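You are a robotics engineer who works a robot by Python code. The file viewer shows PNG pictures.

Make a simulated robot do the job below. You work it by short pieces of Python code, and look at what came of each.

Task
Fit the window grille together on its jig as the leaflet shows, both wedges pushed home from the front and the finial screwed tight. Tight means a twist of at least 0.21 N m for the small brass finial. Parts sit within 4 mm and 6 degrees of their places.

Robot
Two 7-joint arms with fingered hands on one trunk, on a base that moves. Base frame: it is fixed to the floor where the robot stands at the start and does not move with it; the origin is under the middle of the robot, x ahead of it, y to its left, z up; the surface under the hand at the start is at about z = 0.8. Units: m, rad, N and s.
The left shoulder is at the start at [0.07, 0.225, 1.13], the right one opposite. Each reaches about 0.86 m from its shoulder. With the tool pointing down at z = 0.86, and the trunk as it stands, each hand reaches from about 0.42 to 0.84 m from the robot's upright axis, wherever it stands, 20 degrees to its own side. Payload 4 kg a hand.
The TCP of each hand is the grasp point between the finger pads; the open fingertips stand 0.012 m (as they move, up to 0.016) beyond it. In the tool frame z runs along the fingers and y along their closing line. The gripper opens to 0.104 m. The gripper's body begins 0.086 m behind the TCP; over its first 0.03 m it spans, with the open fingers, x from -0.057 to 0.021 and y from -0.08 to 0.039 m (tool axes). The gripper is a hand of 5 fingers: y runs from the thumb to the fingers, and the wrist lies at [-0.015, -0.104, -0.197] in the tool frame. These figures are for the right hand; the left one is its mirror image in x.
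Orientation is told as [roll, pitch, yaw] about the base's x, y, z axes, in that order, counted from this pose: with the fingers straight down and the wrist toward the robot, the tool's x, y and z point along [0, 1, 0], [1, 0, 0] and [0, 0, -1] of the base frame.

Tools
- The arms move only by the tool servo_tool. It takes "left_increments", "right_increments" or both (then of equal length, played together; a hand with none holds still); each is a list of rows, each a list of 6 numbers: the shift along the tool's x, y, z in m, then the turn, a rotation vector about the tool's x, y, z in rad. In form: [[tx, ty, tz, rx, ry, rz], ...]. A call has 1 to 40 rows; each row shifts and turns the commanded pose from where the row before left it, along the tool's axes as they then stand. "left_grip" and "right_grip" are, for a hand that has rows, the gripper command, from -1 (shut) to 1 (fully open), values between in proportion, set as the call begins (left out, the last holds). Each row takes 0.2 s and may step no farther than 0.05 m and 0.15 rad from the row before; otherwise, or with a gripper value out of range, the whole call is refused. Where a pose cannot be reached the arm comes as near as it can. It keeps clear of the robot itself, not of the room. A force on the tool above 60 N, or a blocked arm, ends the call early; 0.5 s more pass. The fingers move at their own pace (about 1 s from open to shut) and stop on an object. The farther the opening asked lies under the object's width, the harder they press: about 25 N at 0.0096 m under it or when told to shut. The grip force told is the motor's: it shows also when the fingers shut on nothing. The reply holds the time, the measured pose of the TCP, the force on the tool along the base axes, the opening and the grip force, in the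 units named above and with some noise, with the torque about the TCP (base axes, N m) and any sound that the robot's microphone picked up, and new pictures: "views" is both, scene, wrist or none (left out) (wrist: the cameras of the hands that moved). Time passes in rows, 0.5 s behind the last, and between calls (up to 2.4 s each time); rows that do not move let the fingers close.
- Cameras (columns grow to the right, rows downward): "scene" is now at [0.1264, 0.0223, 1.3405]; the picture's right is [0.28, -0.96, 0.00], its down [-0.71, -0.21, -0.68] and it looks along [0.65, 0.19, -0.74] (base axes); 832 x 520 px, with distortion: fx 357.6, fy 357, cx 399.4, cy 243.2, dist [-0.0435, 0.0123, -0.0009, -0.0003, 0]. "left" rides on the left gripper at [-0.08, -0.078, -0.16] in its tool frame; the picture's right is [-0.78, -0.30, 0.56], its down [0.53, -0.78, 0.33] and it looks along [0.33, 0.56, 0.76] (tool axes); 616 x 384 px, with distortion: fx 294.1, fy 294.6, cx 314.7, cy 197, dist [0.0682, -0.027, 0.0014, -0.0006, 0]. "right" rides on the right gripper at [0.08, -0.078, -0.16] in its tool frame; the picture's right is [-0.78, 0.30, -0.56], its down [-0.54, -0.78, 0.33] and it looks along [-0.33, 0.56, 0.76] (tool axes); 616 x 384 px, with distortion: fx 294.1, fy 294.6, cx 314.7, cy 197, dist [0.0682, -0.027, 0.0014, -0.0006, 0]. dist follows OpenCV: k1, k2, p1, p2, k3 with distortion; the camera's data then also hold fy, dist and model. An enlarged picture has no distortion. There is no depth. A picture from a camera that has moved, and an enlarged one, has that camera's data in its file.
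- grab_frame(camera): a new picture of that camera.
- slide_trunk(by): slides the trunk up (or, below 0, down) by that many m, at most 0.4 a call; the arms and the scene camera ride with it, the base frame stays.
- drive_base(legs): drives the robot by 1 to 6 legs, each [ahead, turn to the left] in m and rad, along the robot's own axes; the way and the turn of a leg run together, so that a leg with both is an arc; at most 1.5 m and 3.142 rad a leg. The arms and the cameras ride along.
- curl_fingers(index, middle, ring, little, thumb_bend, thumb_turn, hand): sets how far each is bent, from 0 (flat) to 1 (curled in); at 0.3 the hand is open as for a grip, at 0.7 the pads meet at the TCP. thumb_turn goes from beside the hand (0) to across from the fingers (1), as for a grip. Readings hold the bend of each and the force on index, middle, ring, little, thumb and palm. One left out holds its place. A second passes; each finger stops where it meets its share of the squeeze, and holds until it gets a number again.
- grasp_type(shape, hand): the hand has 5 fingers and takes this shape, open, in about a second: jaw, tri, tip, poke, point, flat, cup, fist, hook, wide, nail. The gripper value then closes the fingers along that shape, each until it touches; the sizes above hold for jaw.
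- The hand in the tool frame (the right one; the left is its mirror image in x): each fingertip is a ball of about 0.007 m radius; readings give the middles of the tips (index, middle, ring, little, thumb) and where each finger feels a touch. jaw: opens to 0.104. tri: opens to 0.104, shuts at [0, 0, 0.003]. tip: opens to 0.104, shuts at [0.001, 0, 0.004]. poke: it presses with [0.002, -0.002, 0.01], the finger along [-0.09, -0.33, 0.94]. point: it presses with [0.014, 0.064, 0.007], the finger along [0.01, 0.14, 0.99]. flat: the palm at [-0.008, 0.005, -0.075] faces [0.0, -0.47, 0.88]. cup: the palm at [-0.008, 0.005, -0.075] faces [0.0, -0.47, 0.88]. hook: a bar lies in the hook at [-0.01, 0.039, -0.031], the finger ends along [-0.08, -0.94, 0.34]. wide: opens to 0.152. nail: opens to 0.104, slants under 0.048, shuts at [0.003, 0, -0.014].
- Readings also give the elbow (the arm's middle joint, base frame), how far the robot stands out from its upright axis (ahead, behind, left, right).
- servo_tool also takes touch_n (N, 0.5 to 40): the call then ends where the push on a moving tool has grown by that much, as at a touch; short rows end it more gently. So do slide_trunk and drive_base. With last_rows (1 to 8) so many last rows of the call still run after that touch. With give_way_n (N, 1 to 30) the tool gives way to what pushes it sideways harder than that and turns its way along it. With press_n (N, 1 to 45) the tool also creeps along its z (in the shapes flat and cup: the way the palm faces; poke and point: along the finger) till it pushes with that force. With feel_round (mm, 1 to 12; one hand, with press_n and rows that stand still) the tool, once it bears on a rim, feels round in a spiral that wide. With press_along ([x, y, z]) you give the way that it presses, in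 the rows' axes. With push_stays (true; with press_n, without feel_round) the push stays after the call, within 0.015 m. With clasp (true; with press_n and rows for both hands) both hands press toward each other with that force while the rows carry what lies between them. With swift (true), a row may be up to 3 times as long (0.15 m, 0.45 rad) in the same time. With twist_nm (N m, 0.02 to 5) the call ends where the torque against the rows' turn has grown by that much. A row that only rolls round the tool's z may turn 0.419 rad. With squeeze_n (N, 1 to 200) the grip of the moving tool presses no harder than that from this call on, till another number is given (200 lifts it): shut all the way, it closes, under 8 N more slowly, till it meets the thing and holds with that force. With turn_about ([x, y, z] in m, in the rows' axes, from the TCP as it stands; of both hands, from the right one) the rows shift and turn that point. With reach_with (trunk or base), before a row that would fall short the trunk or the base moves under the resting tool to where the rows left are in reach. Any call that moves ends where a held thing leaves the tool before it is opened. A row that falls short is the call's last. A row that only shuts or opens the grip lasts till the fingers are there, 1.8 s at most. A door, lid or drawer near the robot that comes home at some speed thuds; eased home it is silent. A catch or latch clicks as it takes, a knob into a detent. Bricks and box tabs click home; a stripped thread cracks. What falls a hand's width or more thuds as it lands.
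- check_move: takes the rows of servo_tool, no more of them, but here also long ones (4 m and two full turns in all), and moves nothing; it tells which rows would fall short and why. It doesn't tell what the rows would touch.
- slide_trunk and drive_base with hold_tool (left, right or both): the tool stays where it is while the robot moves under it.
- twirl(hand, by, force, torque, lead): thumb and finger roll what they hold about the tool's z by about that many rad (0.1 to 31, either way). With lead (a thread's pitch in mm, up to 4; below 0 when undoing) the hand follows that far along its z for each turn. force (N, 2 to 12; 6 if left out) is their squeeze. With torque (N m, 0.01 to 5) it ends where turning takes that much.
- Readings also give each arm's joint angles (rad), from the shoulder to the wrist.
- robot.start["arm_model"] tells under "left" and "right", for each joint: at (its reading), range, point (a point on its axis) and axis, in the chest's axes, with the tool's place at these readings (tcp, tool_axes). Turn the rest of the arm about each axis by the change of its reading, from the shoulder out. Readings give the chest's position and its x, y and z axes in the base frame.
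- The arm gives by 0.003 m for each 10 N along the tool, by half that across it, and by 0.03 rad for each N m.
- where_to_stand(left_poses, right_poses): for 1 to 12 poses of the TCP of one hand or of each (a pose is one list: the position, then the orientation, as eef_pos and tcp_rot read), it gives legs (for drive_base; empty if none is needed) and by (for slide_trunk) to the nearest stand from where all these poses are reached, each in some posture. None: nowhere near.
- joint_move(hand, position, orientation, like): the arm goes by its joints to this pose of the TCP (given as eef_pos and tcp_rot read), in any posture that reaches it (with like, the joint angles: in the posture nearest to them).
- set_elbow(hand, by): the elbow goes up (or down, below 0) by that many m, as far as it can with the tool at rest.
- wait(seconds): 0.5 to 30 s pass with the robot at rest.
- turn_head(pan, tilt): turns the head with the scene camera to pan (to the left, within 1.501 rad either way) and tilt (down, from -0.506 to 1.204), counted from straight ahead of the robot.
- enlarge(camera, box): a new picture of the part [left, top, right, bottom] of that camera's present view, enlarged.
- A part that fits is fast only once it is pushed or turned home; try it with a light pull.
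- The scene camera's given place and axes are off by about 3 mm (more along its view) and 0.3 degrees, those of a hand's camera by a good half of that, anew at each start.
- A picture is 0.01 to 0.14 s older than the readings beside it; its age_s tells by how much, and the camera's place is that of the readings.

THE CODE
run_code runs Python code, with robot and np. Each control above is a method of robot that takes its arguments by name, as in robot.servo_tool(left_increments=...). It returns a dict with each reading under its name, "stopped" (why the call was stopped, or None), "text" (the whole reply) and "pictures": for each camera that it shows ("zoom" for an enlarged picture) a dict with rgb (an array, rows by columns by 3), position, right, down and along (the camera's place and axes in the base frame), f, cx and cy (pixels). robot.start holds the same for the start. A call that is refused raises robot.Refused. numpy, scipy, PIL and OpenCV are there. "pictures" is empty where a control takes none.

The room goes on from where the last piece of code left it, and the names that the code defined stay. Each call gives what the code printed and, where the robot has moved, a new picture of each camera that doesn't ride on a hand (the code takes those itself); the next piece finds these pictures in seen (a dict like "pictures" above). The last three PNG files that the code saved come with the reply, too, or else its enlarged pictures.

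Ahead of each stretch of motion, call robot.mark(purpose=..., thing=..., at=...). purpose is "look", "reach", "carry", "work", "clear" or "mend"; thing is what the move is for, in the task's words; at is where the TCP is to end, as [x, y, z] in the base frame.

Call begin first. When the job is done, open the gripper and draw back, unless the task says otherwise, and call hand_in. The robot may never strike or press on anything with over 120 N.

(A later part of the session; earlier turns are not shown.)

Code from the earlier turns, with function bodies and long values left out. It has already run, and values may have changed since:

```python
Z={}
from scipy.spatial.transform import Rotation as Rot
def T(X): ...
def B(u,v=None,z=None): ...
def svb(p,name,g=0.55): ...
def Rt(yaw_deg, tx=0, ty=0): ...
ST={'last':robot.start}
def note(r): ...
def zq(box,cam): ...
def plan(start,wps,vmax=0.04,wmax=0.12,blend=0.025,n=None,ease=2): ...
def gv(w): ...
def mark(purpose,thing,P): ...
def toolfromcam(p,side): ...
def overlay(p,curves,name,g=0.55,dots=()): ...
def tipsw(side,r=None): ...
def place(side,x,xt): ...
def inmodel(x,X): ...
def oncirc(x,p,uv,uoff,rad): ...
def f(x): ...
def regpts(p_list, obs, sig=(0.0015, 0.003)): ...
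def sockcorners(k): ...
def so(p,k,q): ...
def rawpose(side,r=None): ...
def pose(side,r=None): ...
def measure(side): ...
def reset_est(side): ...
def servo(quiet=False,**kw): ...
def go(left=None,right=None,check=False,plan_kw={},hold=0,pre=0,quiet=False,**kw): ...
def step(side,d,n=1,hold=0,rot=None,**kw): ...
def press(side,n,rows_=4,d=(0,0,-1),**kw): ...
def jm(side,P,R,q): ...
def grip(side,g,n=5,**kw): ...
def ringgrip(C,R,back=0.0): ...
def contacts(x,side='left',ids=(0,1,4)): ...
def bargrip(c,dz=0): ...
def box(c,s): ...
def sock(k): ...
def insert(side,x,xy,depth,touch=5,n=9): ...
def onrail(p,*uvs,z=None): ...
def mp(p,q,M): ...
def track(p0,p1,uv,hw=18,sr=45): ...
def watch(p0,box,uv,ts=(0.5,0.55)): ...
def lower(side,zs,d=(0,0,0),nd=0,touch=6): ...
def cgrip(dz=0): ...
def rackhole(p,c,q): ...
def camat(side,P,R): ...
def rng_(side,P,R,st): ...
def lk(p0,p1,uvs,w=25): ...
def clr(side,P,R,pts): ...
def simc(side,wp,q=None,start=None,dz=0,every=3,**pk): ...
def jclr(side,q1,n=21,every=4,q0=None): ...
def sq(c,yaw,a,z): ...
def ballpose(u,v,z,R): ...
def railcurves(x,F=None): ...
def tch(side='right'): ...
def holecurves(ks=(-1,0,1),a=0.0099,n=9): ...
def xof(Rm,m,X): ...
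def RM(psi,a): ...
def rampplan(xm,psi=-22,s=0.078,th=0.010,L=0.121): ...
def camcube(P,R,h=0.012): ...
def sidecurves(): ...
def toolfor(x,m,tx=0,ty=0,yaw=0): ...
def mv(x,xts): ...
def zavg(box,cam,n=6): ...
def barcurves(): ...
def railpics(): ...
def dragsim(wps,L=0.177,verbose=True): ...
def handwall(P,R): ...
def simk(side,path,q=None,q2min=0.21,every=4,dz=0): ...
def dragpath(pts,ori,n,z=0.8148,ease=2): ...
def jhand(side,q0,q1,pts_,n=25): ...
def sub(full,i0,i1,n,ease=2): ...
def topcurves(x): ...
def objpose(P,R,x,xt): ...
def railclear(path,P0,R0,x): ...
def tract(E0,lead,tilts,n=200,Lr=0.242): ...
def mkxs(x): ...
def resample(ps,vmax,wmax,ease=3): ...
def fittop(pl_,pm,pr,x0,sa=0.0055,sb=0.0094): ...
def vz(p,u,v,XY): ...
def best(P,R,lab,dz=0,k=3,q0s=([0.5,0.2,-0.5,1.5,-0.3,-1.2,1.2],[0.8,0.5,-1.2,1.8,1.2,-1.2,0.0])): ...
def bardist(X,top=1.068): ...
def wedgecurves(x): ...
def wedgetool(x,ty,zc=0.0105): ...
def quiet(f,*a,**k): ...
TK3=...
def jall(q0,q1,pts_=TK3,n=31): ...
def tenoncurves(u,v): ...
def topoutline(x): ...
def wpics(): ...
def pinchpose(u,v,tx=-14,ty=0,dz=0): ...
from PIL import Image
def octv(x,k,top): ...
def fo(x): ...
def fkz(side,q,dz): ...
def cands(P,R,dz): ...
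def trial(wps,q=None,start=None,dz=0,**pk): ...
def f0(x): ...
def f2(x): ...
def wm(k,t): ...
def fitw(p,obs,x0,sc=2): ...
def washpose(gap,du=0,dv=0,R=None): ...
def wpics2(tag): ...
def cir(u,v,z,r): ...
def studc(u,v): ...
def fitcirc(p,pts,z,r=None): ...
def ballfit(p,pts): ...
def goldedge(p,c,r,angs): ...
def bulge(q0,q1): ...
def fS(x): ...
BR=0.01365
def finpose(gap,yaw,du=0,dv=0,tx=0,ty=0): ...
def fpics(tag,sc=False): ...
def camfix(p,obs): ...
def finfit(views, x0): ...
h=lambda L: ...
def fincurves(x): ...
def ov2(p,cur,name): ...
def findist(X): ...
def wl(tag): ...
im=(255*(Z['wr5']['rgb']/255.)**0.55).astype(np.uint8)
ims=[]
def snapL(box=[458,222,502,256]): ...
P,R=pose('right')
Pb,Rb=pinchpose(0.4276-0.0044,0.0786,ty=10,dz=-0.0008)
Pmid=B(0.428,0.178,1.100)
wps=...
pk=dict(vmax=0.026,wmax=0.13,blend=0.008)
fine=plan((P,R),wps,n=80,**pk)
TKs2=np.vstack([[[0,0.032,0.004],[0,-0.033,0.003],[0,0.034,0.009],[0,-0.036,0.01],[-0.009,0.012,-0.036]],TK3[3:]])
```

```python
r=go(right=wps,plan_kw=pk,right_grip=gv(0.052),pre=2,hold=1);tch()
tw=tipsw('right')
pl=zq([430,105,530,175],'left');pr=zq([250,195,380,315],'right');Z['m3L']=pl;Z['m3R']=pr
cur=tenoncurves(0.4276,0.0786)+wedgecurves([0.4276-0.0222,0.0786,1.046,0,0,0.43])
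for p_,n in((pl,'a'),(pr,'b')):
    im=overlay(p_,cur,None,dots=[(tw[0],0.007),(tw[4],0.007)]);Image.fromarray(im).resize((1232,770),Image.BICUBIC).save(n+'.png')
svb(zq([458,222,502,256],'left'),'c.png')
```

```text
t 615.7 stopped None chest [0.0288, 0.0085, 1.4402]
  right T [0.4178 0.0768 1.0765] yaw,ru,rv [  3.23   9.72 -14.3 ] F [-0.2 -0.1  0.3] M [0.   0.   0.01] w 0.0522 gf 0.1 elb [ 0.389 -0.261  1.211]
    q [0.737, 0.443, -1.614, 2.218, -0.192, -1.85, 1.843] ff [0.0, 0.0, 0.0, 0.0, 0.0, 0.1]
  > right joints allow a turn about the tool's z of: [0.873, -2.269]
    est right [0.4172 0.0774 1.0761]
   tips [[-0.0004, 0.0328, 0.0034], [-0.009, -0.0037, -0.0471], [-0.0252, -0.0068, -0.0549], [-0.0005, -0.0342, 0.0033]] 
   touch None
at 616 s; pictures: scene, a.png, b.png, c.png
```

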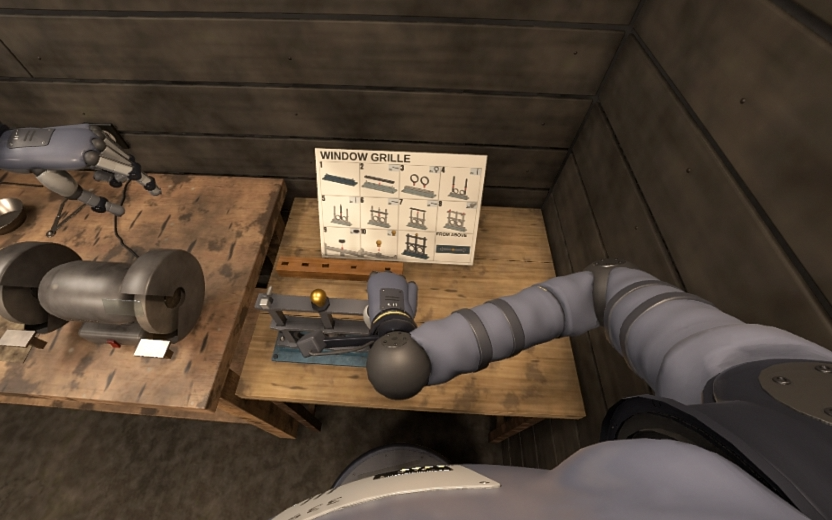

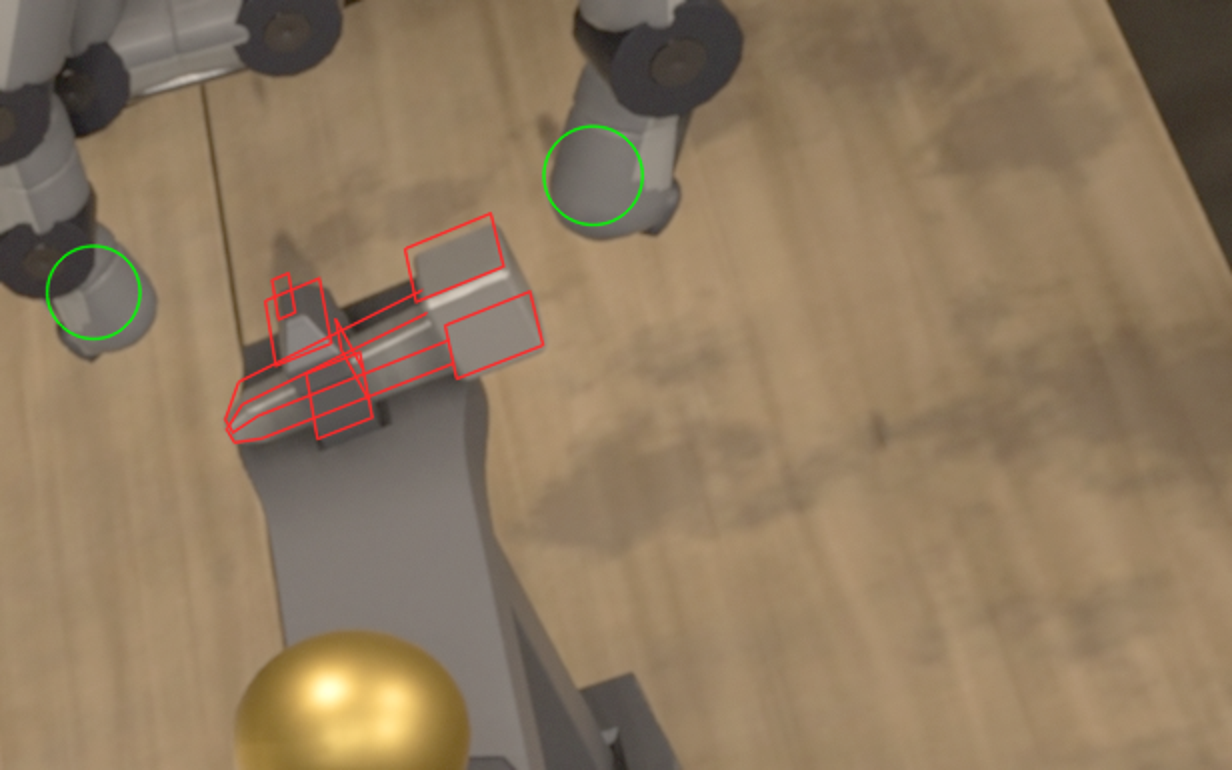

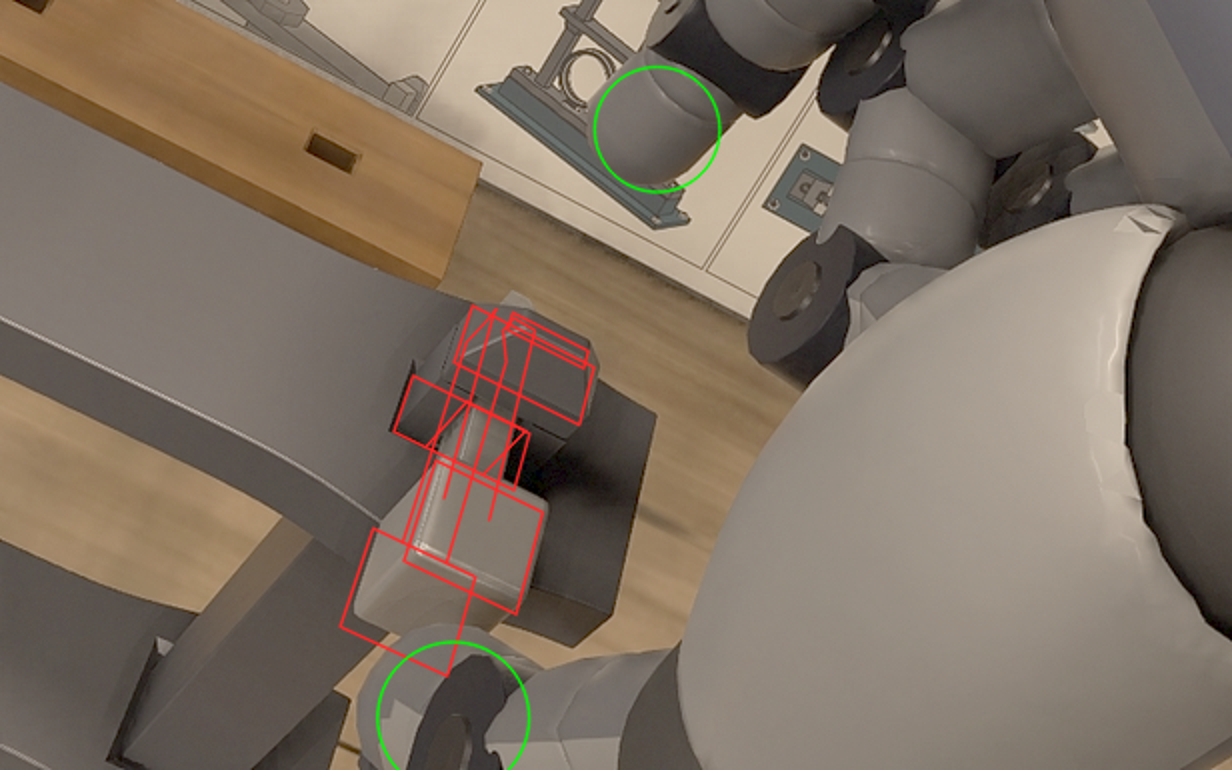

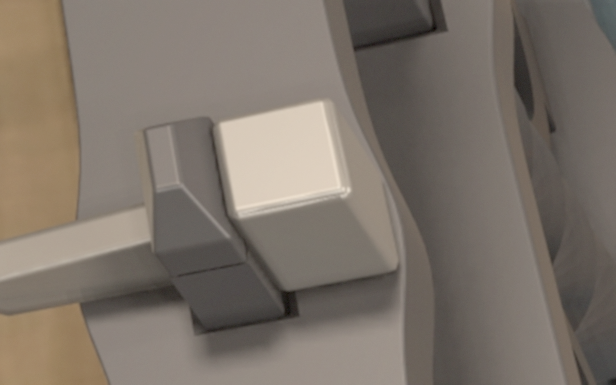

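```python
Pb2=Pb+B(np.array([0.003,0.0002,0]))
r=go(right=[(Pb2,Rb)],plan_kw=dict(vmax=0.008,wmax=0.1,ease=1),touch_n=5,quiet=True,right_grip=gv(0.044))
ims=[];bx=[452,122,500,160];snapL(bx)
r=step('right',np.array([0.0025,0,0]),n=4,hold=1,right_grip=-1,squeeze_n=2);tch();snapL(bx)
r=grip('right',-1,n=1,squeeze_n=11);tch();snapL(bx)
Image.fromarray(np.vstack(ims)).save('a.png')
```

```text
t 619.2 stopped None chest [0.0288, 0.0082, 1.4402]
  right T [0.4215 0.0783 1.063 ] yaw,ru,rv [  3.11   9.72 -14.3 ] F [-0.   0.3 -0.2] M [-0.01 -0.05  0.01] w 0.0162 gf 2.1 elb [ 0.388 -0.259  1.211]
    q [0.723, 0.449, -1.62, 2.18, -0.206, -1.81, 1.854] ff [3.0, 0.0, 0.0, 0.1, 1.5, 0.1]
  > right joints allow a turn about the tool's z of: [0.873, -2.269]
    est right [0.4215 0.0783 1.0632]
   tips [[0.0, 0.0146, 0.0051], [-0.0092, -0.0032, -0.0513], [-0.0247, -0.006, -0.0586], [-0.0001, -0.0178, 0.0034]] 
   touch [[-0.0016, 0.0106, 0.006], None, None, None, [0.0002, -0.0121, 0.0042]]
t 619.9 stopped None chest [0.0288, 0.0081, 1.4401]
  right T [0.4218 0.0778 1.0631] yaw,ru,rv [  3.11   9.72 -14.3 ] F [ 1.2 -0.8  0.2] M [ 0.02 -0.05 -0.07] w 0.0152 gf 10.6 elb [ 0.388 -0.259  1.211]
    q [0.723, 0.449, -1.62, 2.18, -0.206, -1.81, 1.854] ff [10.7, 0.0, 0.1, 0.1, 9.0, 0.0]
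  > right joints allow a turn about the tool's z of: [0.873, -2.269]
    est right [0.4215 0.0783 1.0632]
   tips [[0.0005, 0.0141, 0.0038], [-0.0095, -0.0028, -0.053], [-0.0248, -0.0064, -0.0614], [0.0012, -0.0171, 0.0025]] 
   touch [[0.0005, 0.0104, 0.0051], None, None, None, [0.0003, -0.0115, 0.0043]]
at 620 s; pictures: scene, a.png
```

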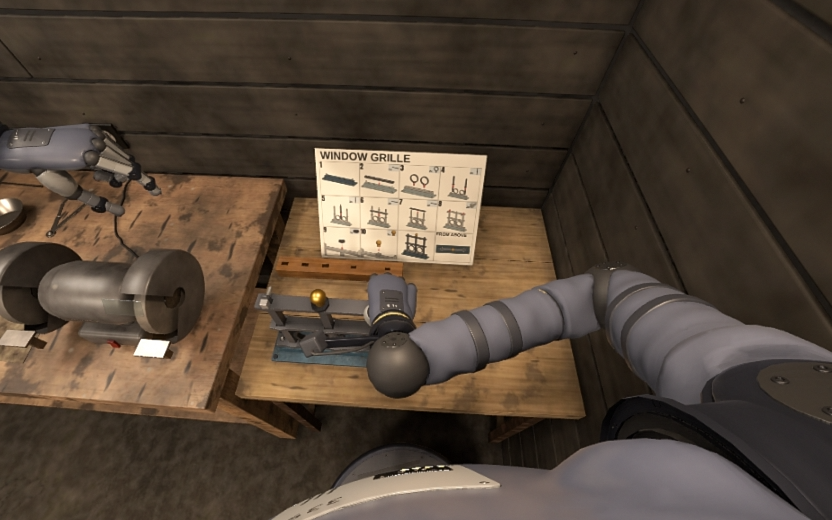

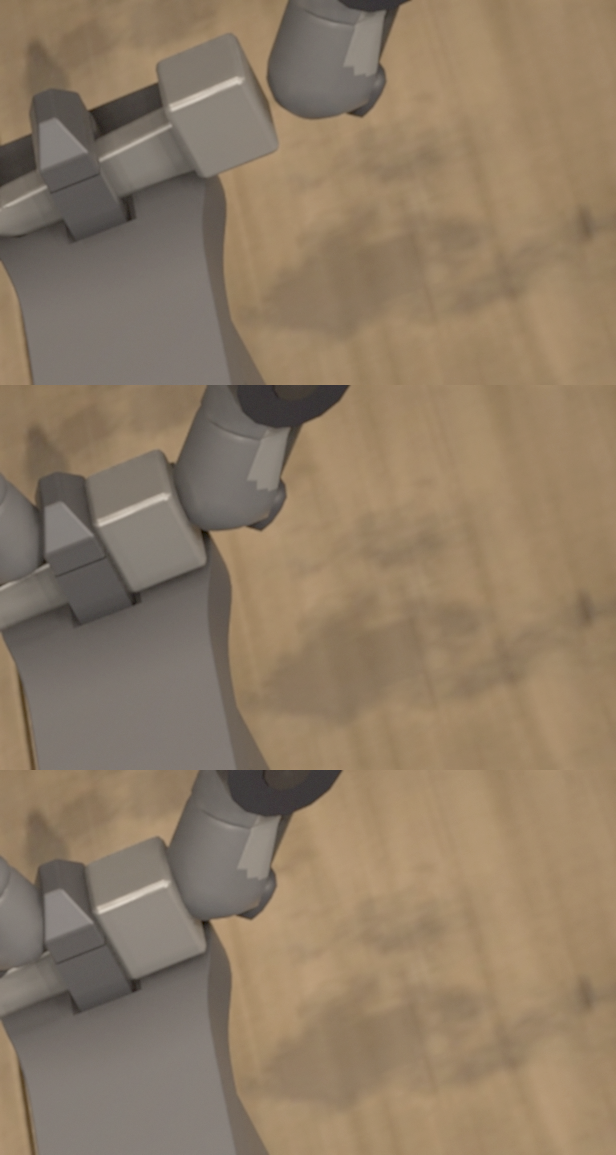

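```python
P,R=pose('right')
BALL=np.array([0.4280,0.1788,1.0770])
def ballclr(path,pts): return round(float(min(np.linalg.norm(T(p+r_@k)-BALL)-BR-0.007 for p,r_ in path for k in pts)),3)
for Y0 in (85,100):
  for mids in ([(B(0.435,0.135,1.104),Rt(15,-12,8))],[(B(0.44,0.15,1.106),Rt(20,-12,4))],[(B(0.44,0.16,1.108),Rt(25,-10,4))]):
    wps=[(P+B(np.array([0.004,0.002,0.028])),R)]+mids+[(B(BALL[0],BALL[1],1.112),Rt(Y0))]
    path,q1=trial(wps,vmax=0.026,wmax=0.13,blend=0.008)
    print('     ',Y0,ballclr(plan((P,R),wps,n=80,vmax=0.026,wmax=0.13,blend=0.008),TKs2))
  Pg=B(BALL[0],BALL[1],1.079)
  _,q2=trial([(Pg,Rt(Y0)),(Pg,Rt(Y0-70))],q=q1,start=wps[-1],blend=0)
```

```text
min cam,wrist,fore,wall,margin,handwall [0.182 0.062 0.176 0.035 0.159 0.377] n 15 q [ 1.34  0.43 -1.73  1.89  1.04 -0.79  0.43]
      85 0.015
 min cam,wrist,fore,wall,margin,handwall [0.182 0.062 0.174 0.035 0.158 0.377] n 15 q [ 1.32  0.43 -1.7   1.89  1.03 -0.81  0.41]
      85 0.019
 min cam,wrist,fore,wall,margin,handwall [0.182 0.062 0.176 0.035 0.159 0.377] n 15 q [ 1.31  0.43 -1.69  1.89  1.03 -0.82  0.4 ]
      85 0.02
 min cam,wrist,fore,wall,margin,handwall [0.17  0.07  0.153 0.065 0.282 0.486] n 14 q [ 0.97  0.17 -1.54  1.88  0.33 -1.73  1.6 ]
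 min cam,wrist,fore,wall,margin,handwall [0.182 0.062 0.176 0.031 0.159 0.377] n 17 q [ 1.47  0.4  -1.86  1.8   1.42 -0.63 -0.03]
      100 0.014
 min cam,wrist,fore,wall,margin,handwall [0.182 0.062 0.174 0.035 0.158 0.377] n 17 q [ 1.43  0.41 -1.81  1.8   1.4  -0.67 -0.04]
      100 0.018
 min cam,wrist,fore,wall,margin,handwall [0.182 0.062 0.176 0.035 0.159 0.377] n 17 q [ 1.4   0.41 -1.78  1.8   1.38 -0.7  -0.05]
      100 0.02
 min cam,wrist,fore,wall,margin,handwall [0.17  0.07  0.165 0.07  0.501 0.486] n 14 q [ 1.06  0.25 -1.62  1.93  0.41 -1.51  1.46]
at 620 s; pictures: none, as the robot has not moved
```

```python
Y0=90
Pg=B(BALL[0],BALL[1],1.079)
mark('reach','finial (to screw it tight)',Pg)
wps=[(P+B(np.array([0.004,0.002,0.028])),R),(B(0.44,0.16,1.108),Rt(25,-10,4)),(B(BALL[0],BALL[1],1.112),Rt(Y0))]
r=go(right=wps,plan_kw=dict(vmax=0.026,wmax=0.13,blend=0.008),right_grip=gv(0.052),pre=2)
r=note(robot.grasp_type(shape='tri',hand='right'));tch()
r=go(right=[(B(BALL[0],BALL[1],1.09),Rt(Y0))],plan_kw=dict(vmax=0.006,ease=1),right_grip=gv(0.046),squeeze_n=200,hold=1);tch()
fpics('6')
```

```text
t 624.8 stopped None chest [0.0277, 0.009, 1.4414]
  right T [0.4281 0.179  1.1123] yaw,ru,rv [89.86  0.11 -0.52] F [-0.2  0.3 -0.5] M [-0.01  0.03 -0.01] w 0.0525 gf 0.1 elb [ 0.48  -0.231  1.362]
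    q [1.33, 0.436, -1.716, 1.868, 1.124, -0.764, 0.265] ff [0.0, 0.0, 0.0, 0.1, 0.0, 0.1]
  > right joints allow a turn about the tool's z of: [2.618, -3.142]
    est right [0.4279 0.1792 1.1119]
   tips [[0.0081, 0.0573, 0.0024], [-0.0087, 0.0521, 0.0056], [-0.025, -0.0074, -0.0558], [0.0002, -0.0594, 0.0019]] 
   touch None
t 627.7 stopped None chest [0.0277, 0.0088, 1.4414]
  right T [0.4286 0.1799 1.0904] yaw,ru,rv [89.86  0.06 -0.11] F [-0.1 -0.3  0. ] M [0.01 0.03 0.  ] w 0.0458 gf 0.1 elb [ 0.477 -0.228  1.355]
    q [1.292, 0.424, -1.733, 1.836, 1.089, -0.744, 0.26] ff [0.1, 0.0, 0.1, 0.0, 0.0, 0.0]
  > right joints allow a turn about the tool's z of: [2.793, -2.967]
    est right [0.4281 0.1792 1.09  ]
   tips [[0.0092, 0.0302, 0.0034], [-0.0082, 0.0299, 0.0037], [-0.025, -0.0074, -0.0558], [0.0003, -0.0311, 0.0029]] 
   touch None
at 628 s; pictures: scene, a.png, b.png, c.png
```

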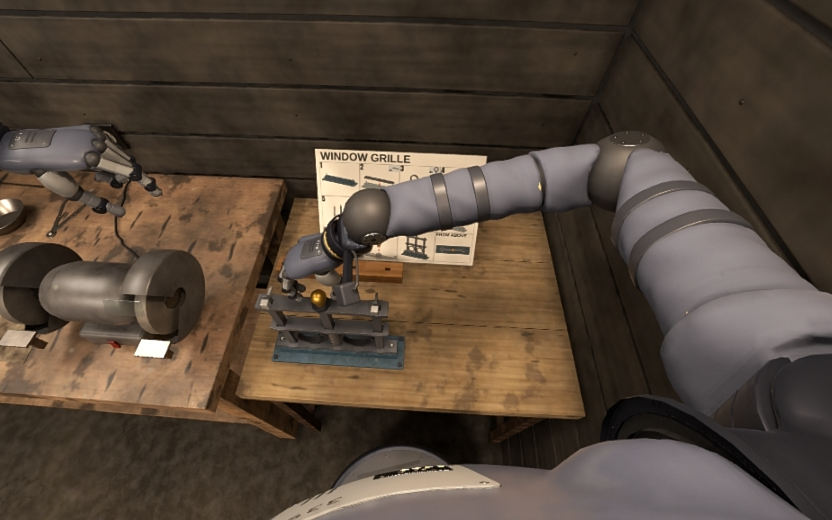

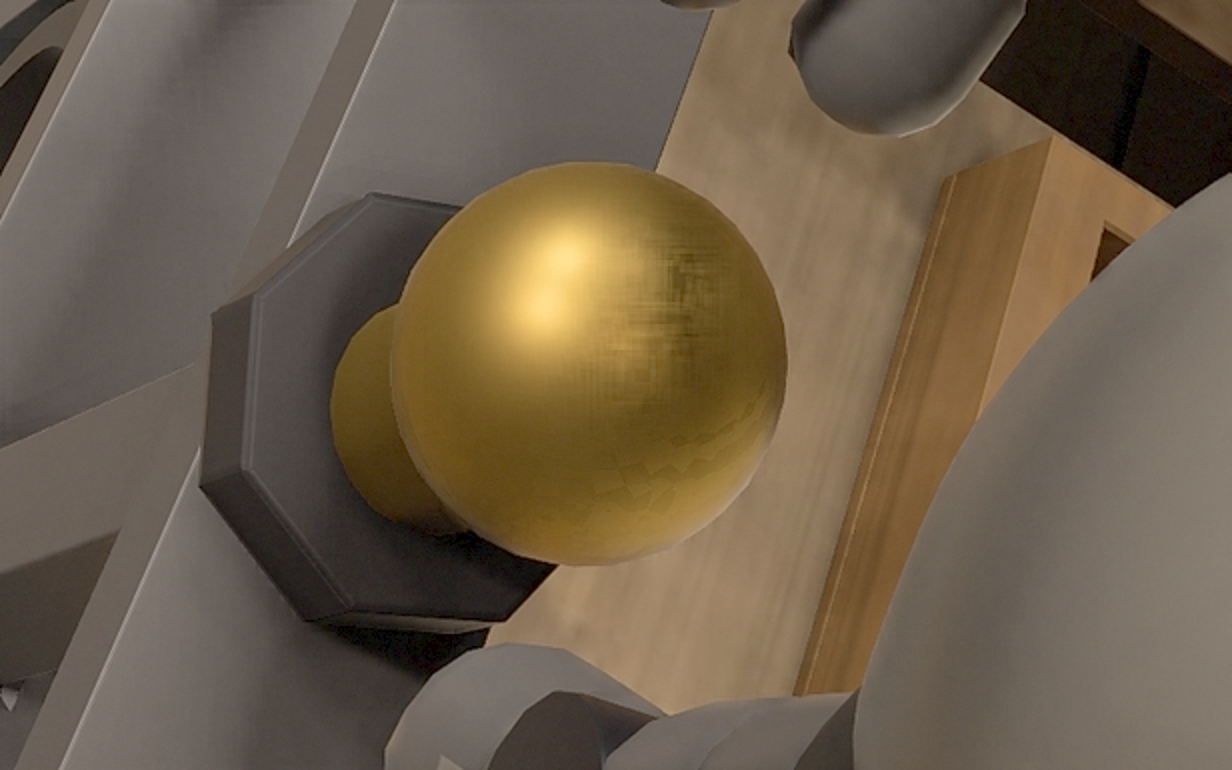

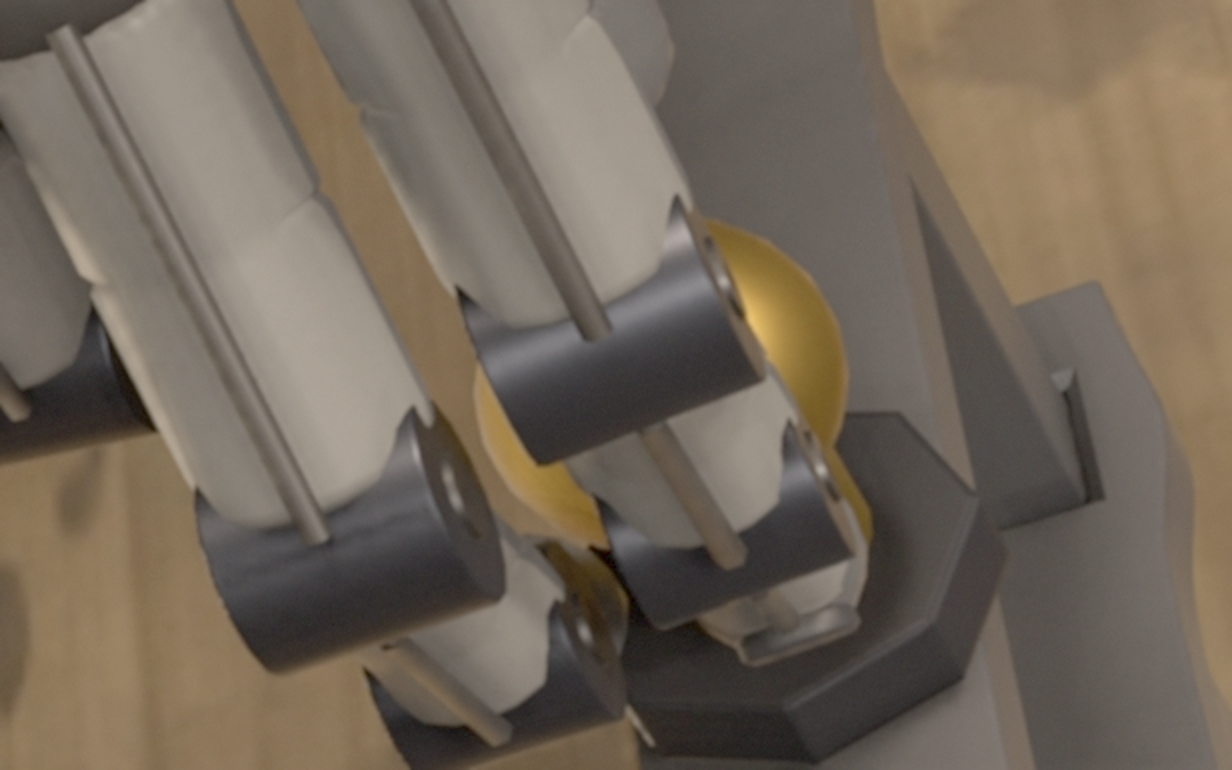

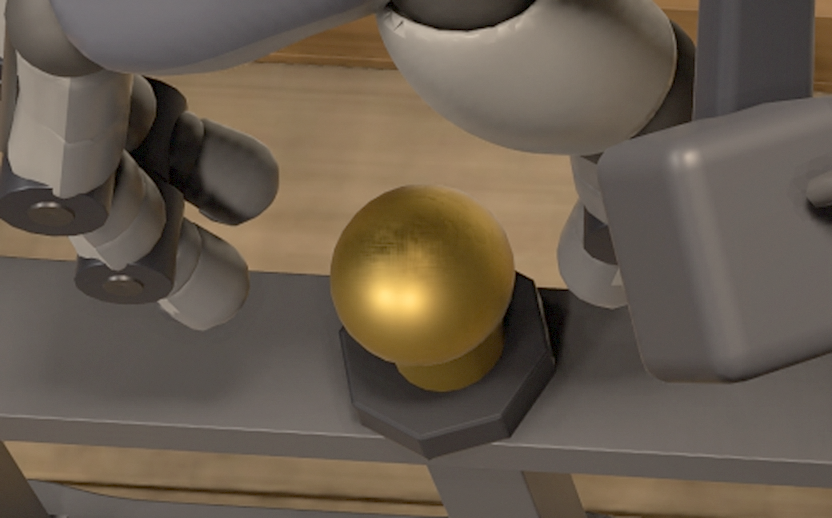

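```python
def ballT(p,pts):
    o,d,a=ballfit(p,pts);Pc,Rc_=toolfromcam(p,'right');C1=o+d*BR/np.sin(a);C2=o+d*(1.077-o[2])/d[2]
    print('ball',T(C1),T(C2),'tool',(Rc_.T@(C1-Pc)).round(4),(Rc_.T@(C2-Pc)).round(4));return Rc_.T@(C1-Pc),Rc_.T@(C2-Pc)
b1,b2=ballT(Z['fR6'],h([(590,161),(510,180),(445,226),(405,292),(660,174),(730,215),(772,280),(788,360),(772,440),(730,505),(665,550),(590,566),(520,553)]))
bt=(b1+b2)/2
tgt=np.array([0.0003,-0.0014,0.0022])
P,R=pose('right');Pg=P+R@(bt-tgt);print(T(Pg))
r=go(right=[(Pg,R)],plan_kw=dict(vmax=0.006,ease=1),touch_n=4,quiet=True)
mark('work','finial (screw tight)',Pg)
r=grip('right',-1,n=2,squeeze_n=5);tch()
fpics('7')
```

```text
ball [0.4258 0.1772 1.0803] [0.4273 0.1786 1.077 ] tool [ 0.0022 -0.0022  0.0093] [ 0.0007 -0.0007  0.0126]
[0.427  0.1792 1.0813]
t 630.6 stopped None chest [0.0291, 0.0084, 1.4407]
  right T [0.4262 0.1796 1.0821] yaw,ru,rv [89.86  0.06 -0.11] F [-0.6  2.1  0.9] M [ 0.01 -0.    0.  ] w 0.0178 gf 4.5 elb [ 0.477 -0.227  1.351]
    q [1.292, 0.419, -1.756, 1.829, 1.075, -0.723, 0.272] ff [2.9, 1.7, 0.1, 0.1, 3.0, 0.0]
  > right joints allow a turn about the tool's z of: [2.793, -2.967]
    est right [0.427  0.179  1.0816]
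   tips [[0.0085, 0.015, 0.0055], [-0.009, 0.0155, 0.0041], [-0.0254, -0.0074, -0.061], [0.0, -0.0205, 0.0025]] 
   touch [[0.0065, 0.0112, 0.0061], [-0.0067, 0.0114, 0.0056], None, None, [-0.0011, -0.0137, 0.0052]]
at 631 s; pictures: scene, a.png, b.png, c.png
```

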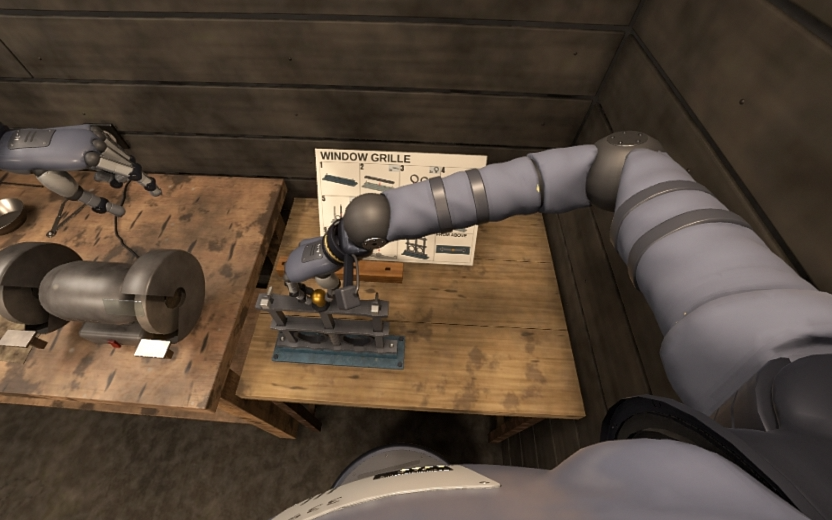

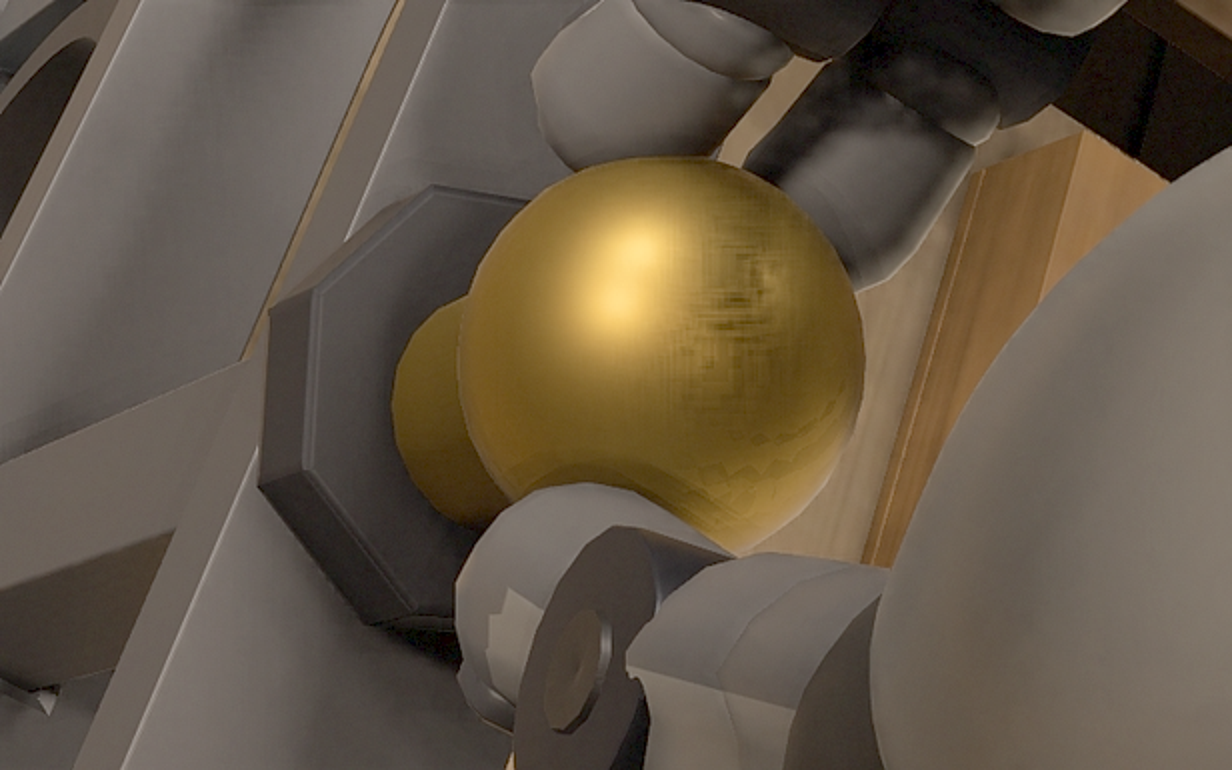

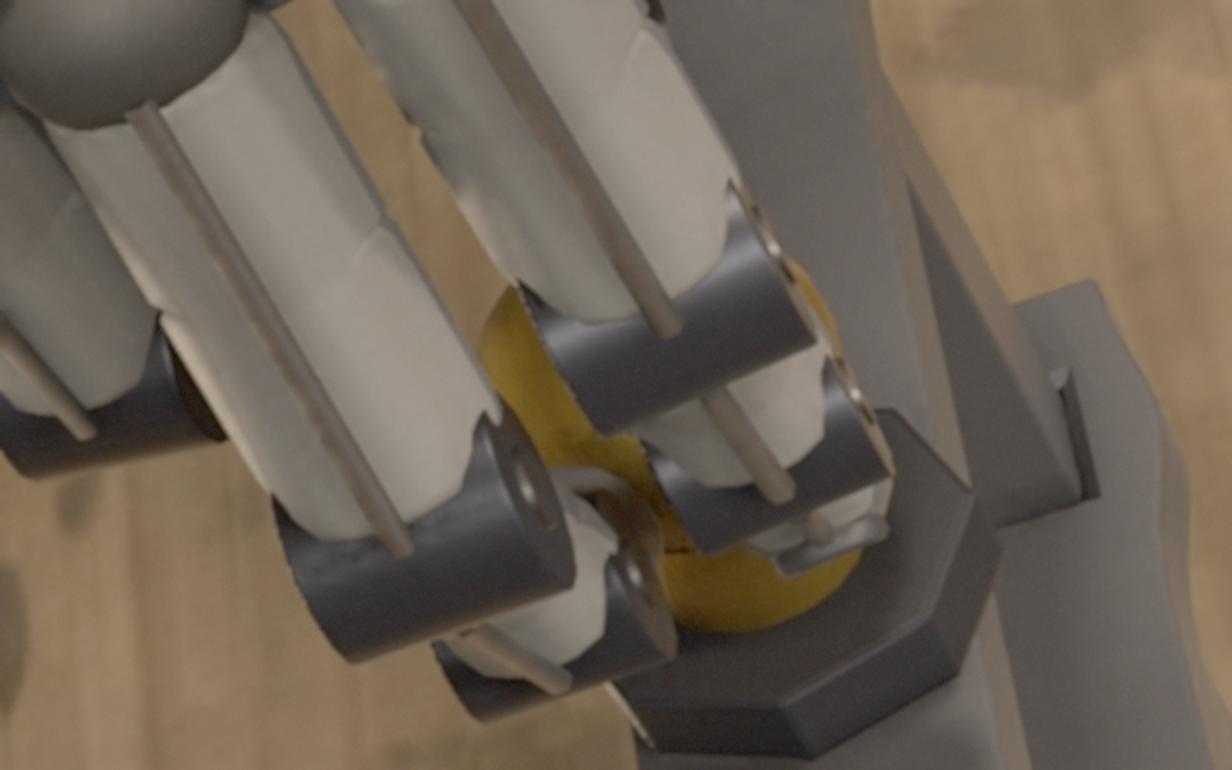

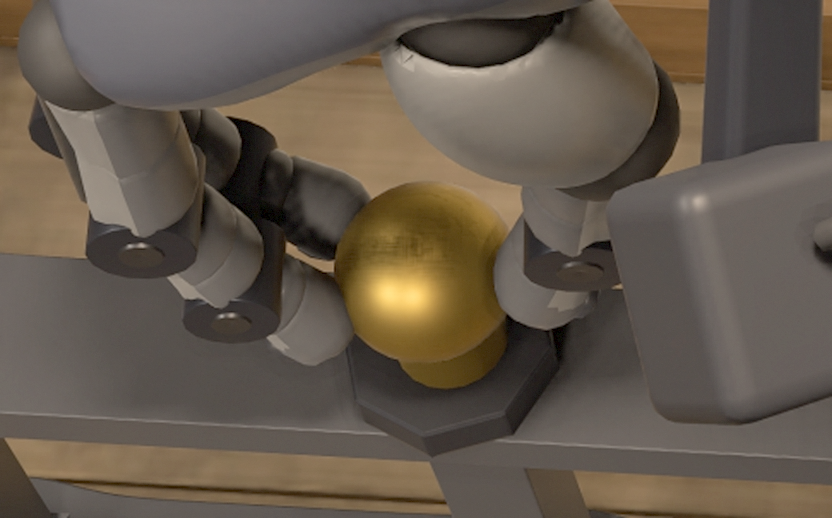

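```python
def tq(n=3):
    M=[];F=[]
    for i in range(n):
        r=note(robot.wait(seconds=0.5));M.append(T(r['right_ft_torque']));F.append(T(r['right_mean force']))
    print('   M',np.round(M,2)[:,2],'mean',np.mean(M,0).round(3),'F',np.mean(F,0).round(1),'ff',r['right_finger forces'],'gf',r['right_grip_force']);return np.mean(M,0)[2]
r=step('right',np.array([0.0003,0.0008,0]),n=1,hold=4,right_grip=-1,squeeze_n=22);tch()
print(T(r['right_mean force']))
```

```text
t 631.7 stopped None chest [0.0293, 0.0079, 1.4407]
  right T [0.4266 0.1797 1.0822] yaw,ru,rv [89.74  0.06  0.  ] F [-1.   0.6  1.7] M [-0.01  0.   -0.03] w 0.0154 gf 22.1 elb [ 0.478 -0.226  1.354]
    q [1.293, 0.417, -1.756, 1.826, 1.075, -0.724, 0.274] ff [8.9, 8.6, 0.0, 0.0, 18.8, 0.0]
  > right joints allow a turn about the tool's z of: [2.793, -2.967]
    est right [0.427  0.1797 1.0817]
   tips [[0.0104, 0.0133, 0.0038], [-0.0078, 0.0143, 0.0039], [-0.0247, -0.0048, -0.065], [0.0, -0.0178, 0.0033]] 
   touch [[0.0078, 0.0105, 0.0064], [-0.0079, 0.0107, 0.0048], None, None, [0.0004, -0.0133, 0.0041]]
[-0.2373 -0.1122  2.07  ]
at 632 s; pictures: scene
```

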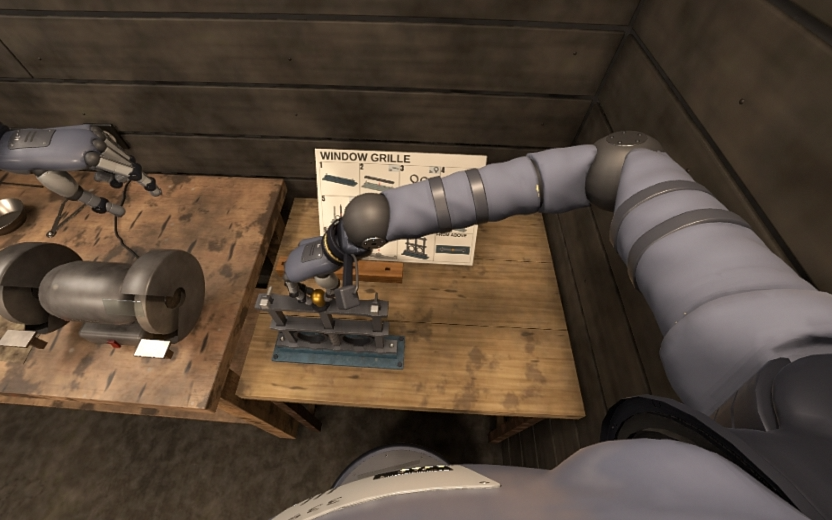

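```python
def turnrows(n,da,c=np.array([0.0003,-0.0007,0.004])):
    Rr=Rot.from_rotvec([0,0,da]).as_matrix();t=c-Rr@c;return [[float(t[0]),float(t[1]),0.,0.,0.,da]]*n
def wcheck():
    a=zq([245,280,405,345],'scene');svb(a,'a.png',0.6)
r=servo(right_increments=turnrows(10,0.025),twist_nm=0.26);tch()
tq(3);wcheck()
```

```text
t 634.0 stopped None chest [0.029, 0.0078, 1.4407]
  right T [0.4276 0.1804 1.0823] yaw,ru,rv [76.16  0.11  0.06] F [-0.2 -1.2  3.8] M [0.04 0.01 0.17] w 0.0151 gf 22.0 elb [ 0.468 -0.227  1.332]
    q [1.213, 0.417, -1.689, 1.89, 0.813, -0.874, 0.625] ff [11.8, 10.3, 0.0, 0.0, 20.0, 0.0]
  > right joints allow a turn about the tool's z of: [2.443, -3.316]
    est right [0.4273 0.1798 1.0818]
   tips [[0.0105, 0.0128, 0.0038], [-0.0089, 0.0145, 0.0025], [-0.025, -0.0039, -0.066], [-0.0017, -0.0183, 0.0028]] 
   touch [[0.0075, 0.009, 0.0052], [-0.0073, 0.0113, 0.0043], None, None, [-0.0021, -0.0136, 0.0039]]
   M [0.18 0.18 0.21] mean [0.028 0.013 0.19 ] F [-0.2 -0.5  3.3] ff [16.5, 9.9, 0.1, 0.1, 19.1, 0.0] gf 21.7
at 635 s; pictures: scene, a.png
```

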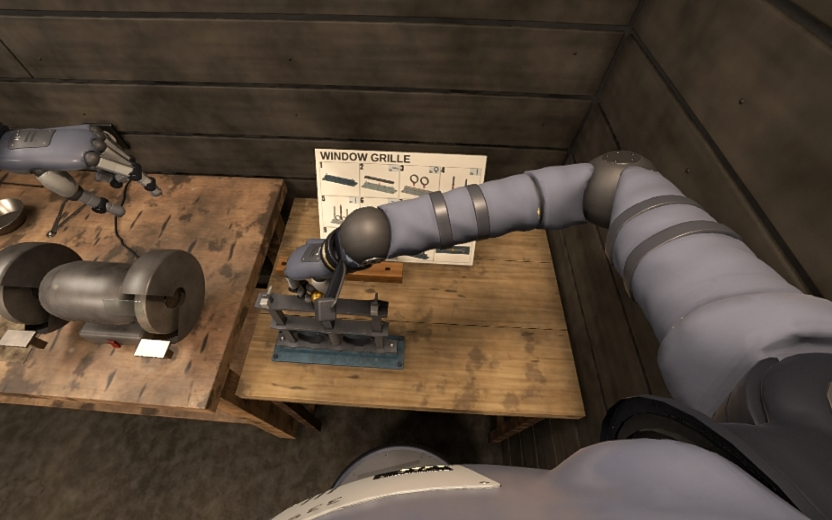

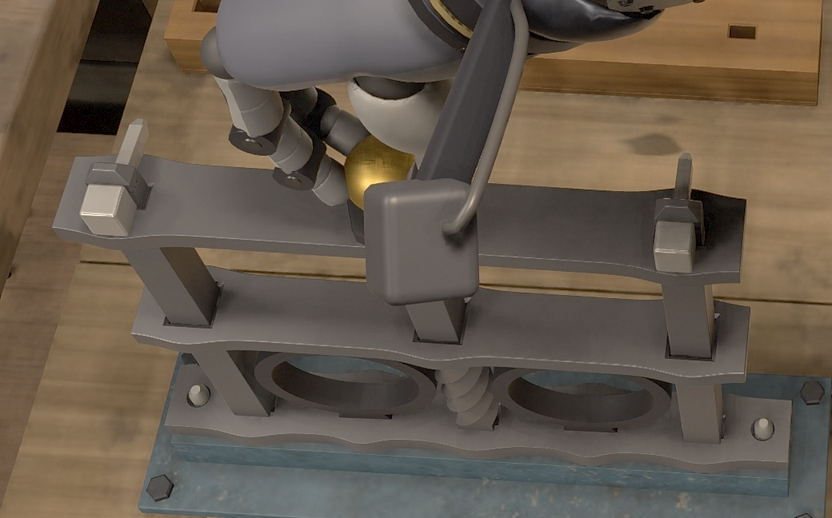

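```python
r=servo(right_increments=turnrows(10,0.02),twist_nm=0.11,right_grip=-1,squeeze_n=26);tch()
tq(3);wcheck()
```

```text
t 637.7 stopped None chest [0.0293, 0.0077, 1.4403]
  right T [0.4275 0.1791 1.0832] yaw,ru,rv [64.71  0.23 -0.29] F [0.4 0.2 3.1] M [ 0.07 -0.01  0.26] w 0.0145 gf 25.3 elb [ 0.461 -0.224  1.312]
    q [1.147, 0.401, -1.641, 1.934, 0.642, -1.028, 0.867] ff [18.2, 9.4, 0.0, 0.0, 21.2, 0.0]
  > right joints allow a turn about the tool's z of: [2.269, -3.491]
    est right [0.4273 0.1797 1.0822]
   tips [[0.0097, 0.0133, 0.0045], [-0.0102, 0.0142, 0.0035], [-0.025, -0.0039, -0.066], [-0.0011, -0.0176, 0.0015]] 
   touch [[0.006, 0.0099, 0.0057], [-0.0079, 0.0102, 0.0038], None, None, [0.0002, -0.013, 0.0043]]
   M [0.15 0.13 0.16] mean [ 0.005 -0.019  0.147] F [-0.3 -1.2  3.1] ff [17.0, 9.7, 0.0, 0.0, 22.7, 0.1] gf 25.8
at 639 s; pictures: scene, a.png
```

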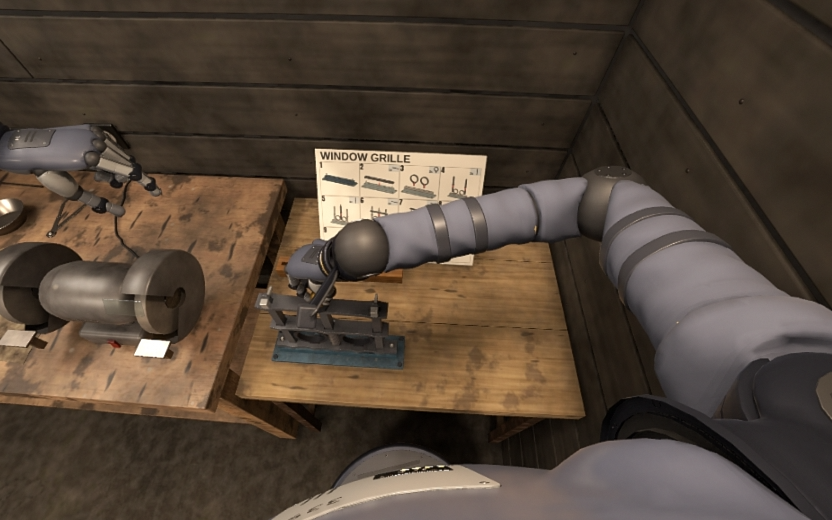

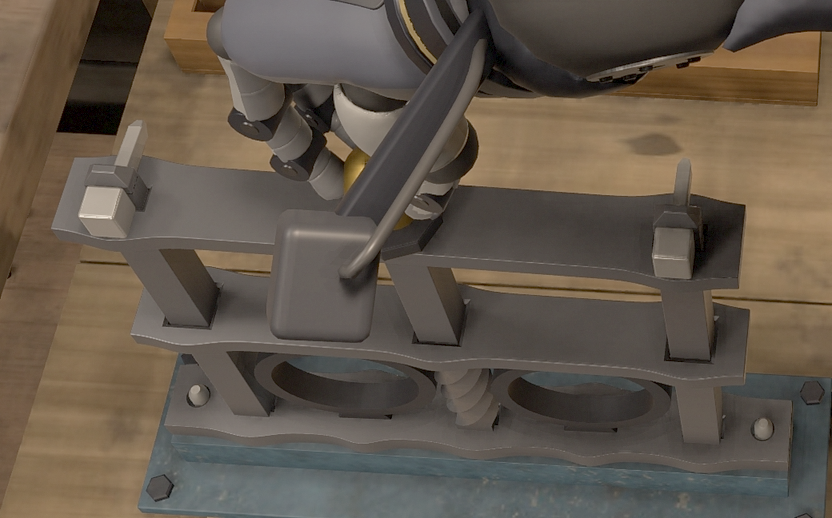

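```python
fpics('8')
Z['mb8']=zq([310,312,350,345],'scene')
a=(255*(Z['fR7']['rgb']/255.)**0.55).astype(np.uint8);b=(255*(Z['fR8']['rgb']/255.)**0.55).astype(np.uint8)
svb(Z['mb8'],'c.png',0.55)
```

```text
at 639 s; pictures: a.png, b.png, c.png
```

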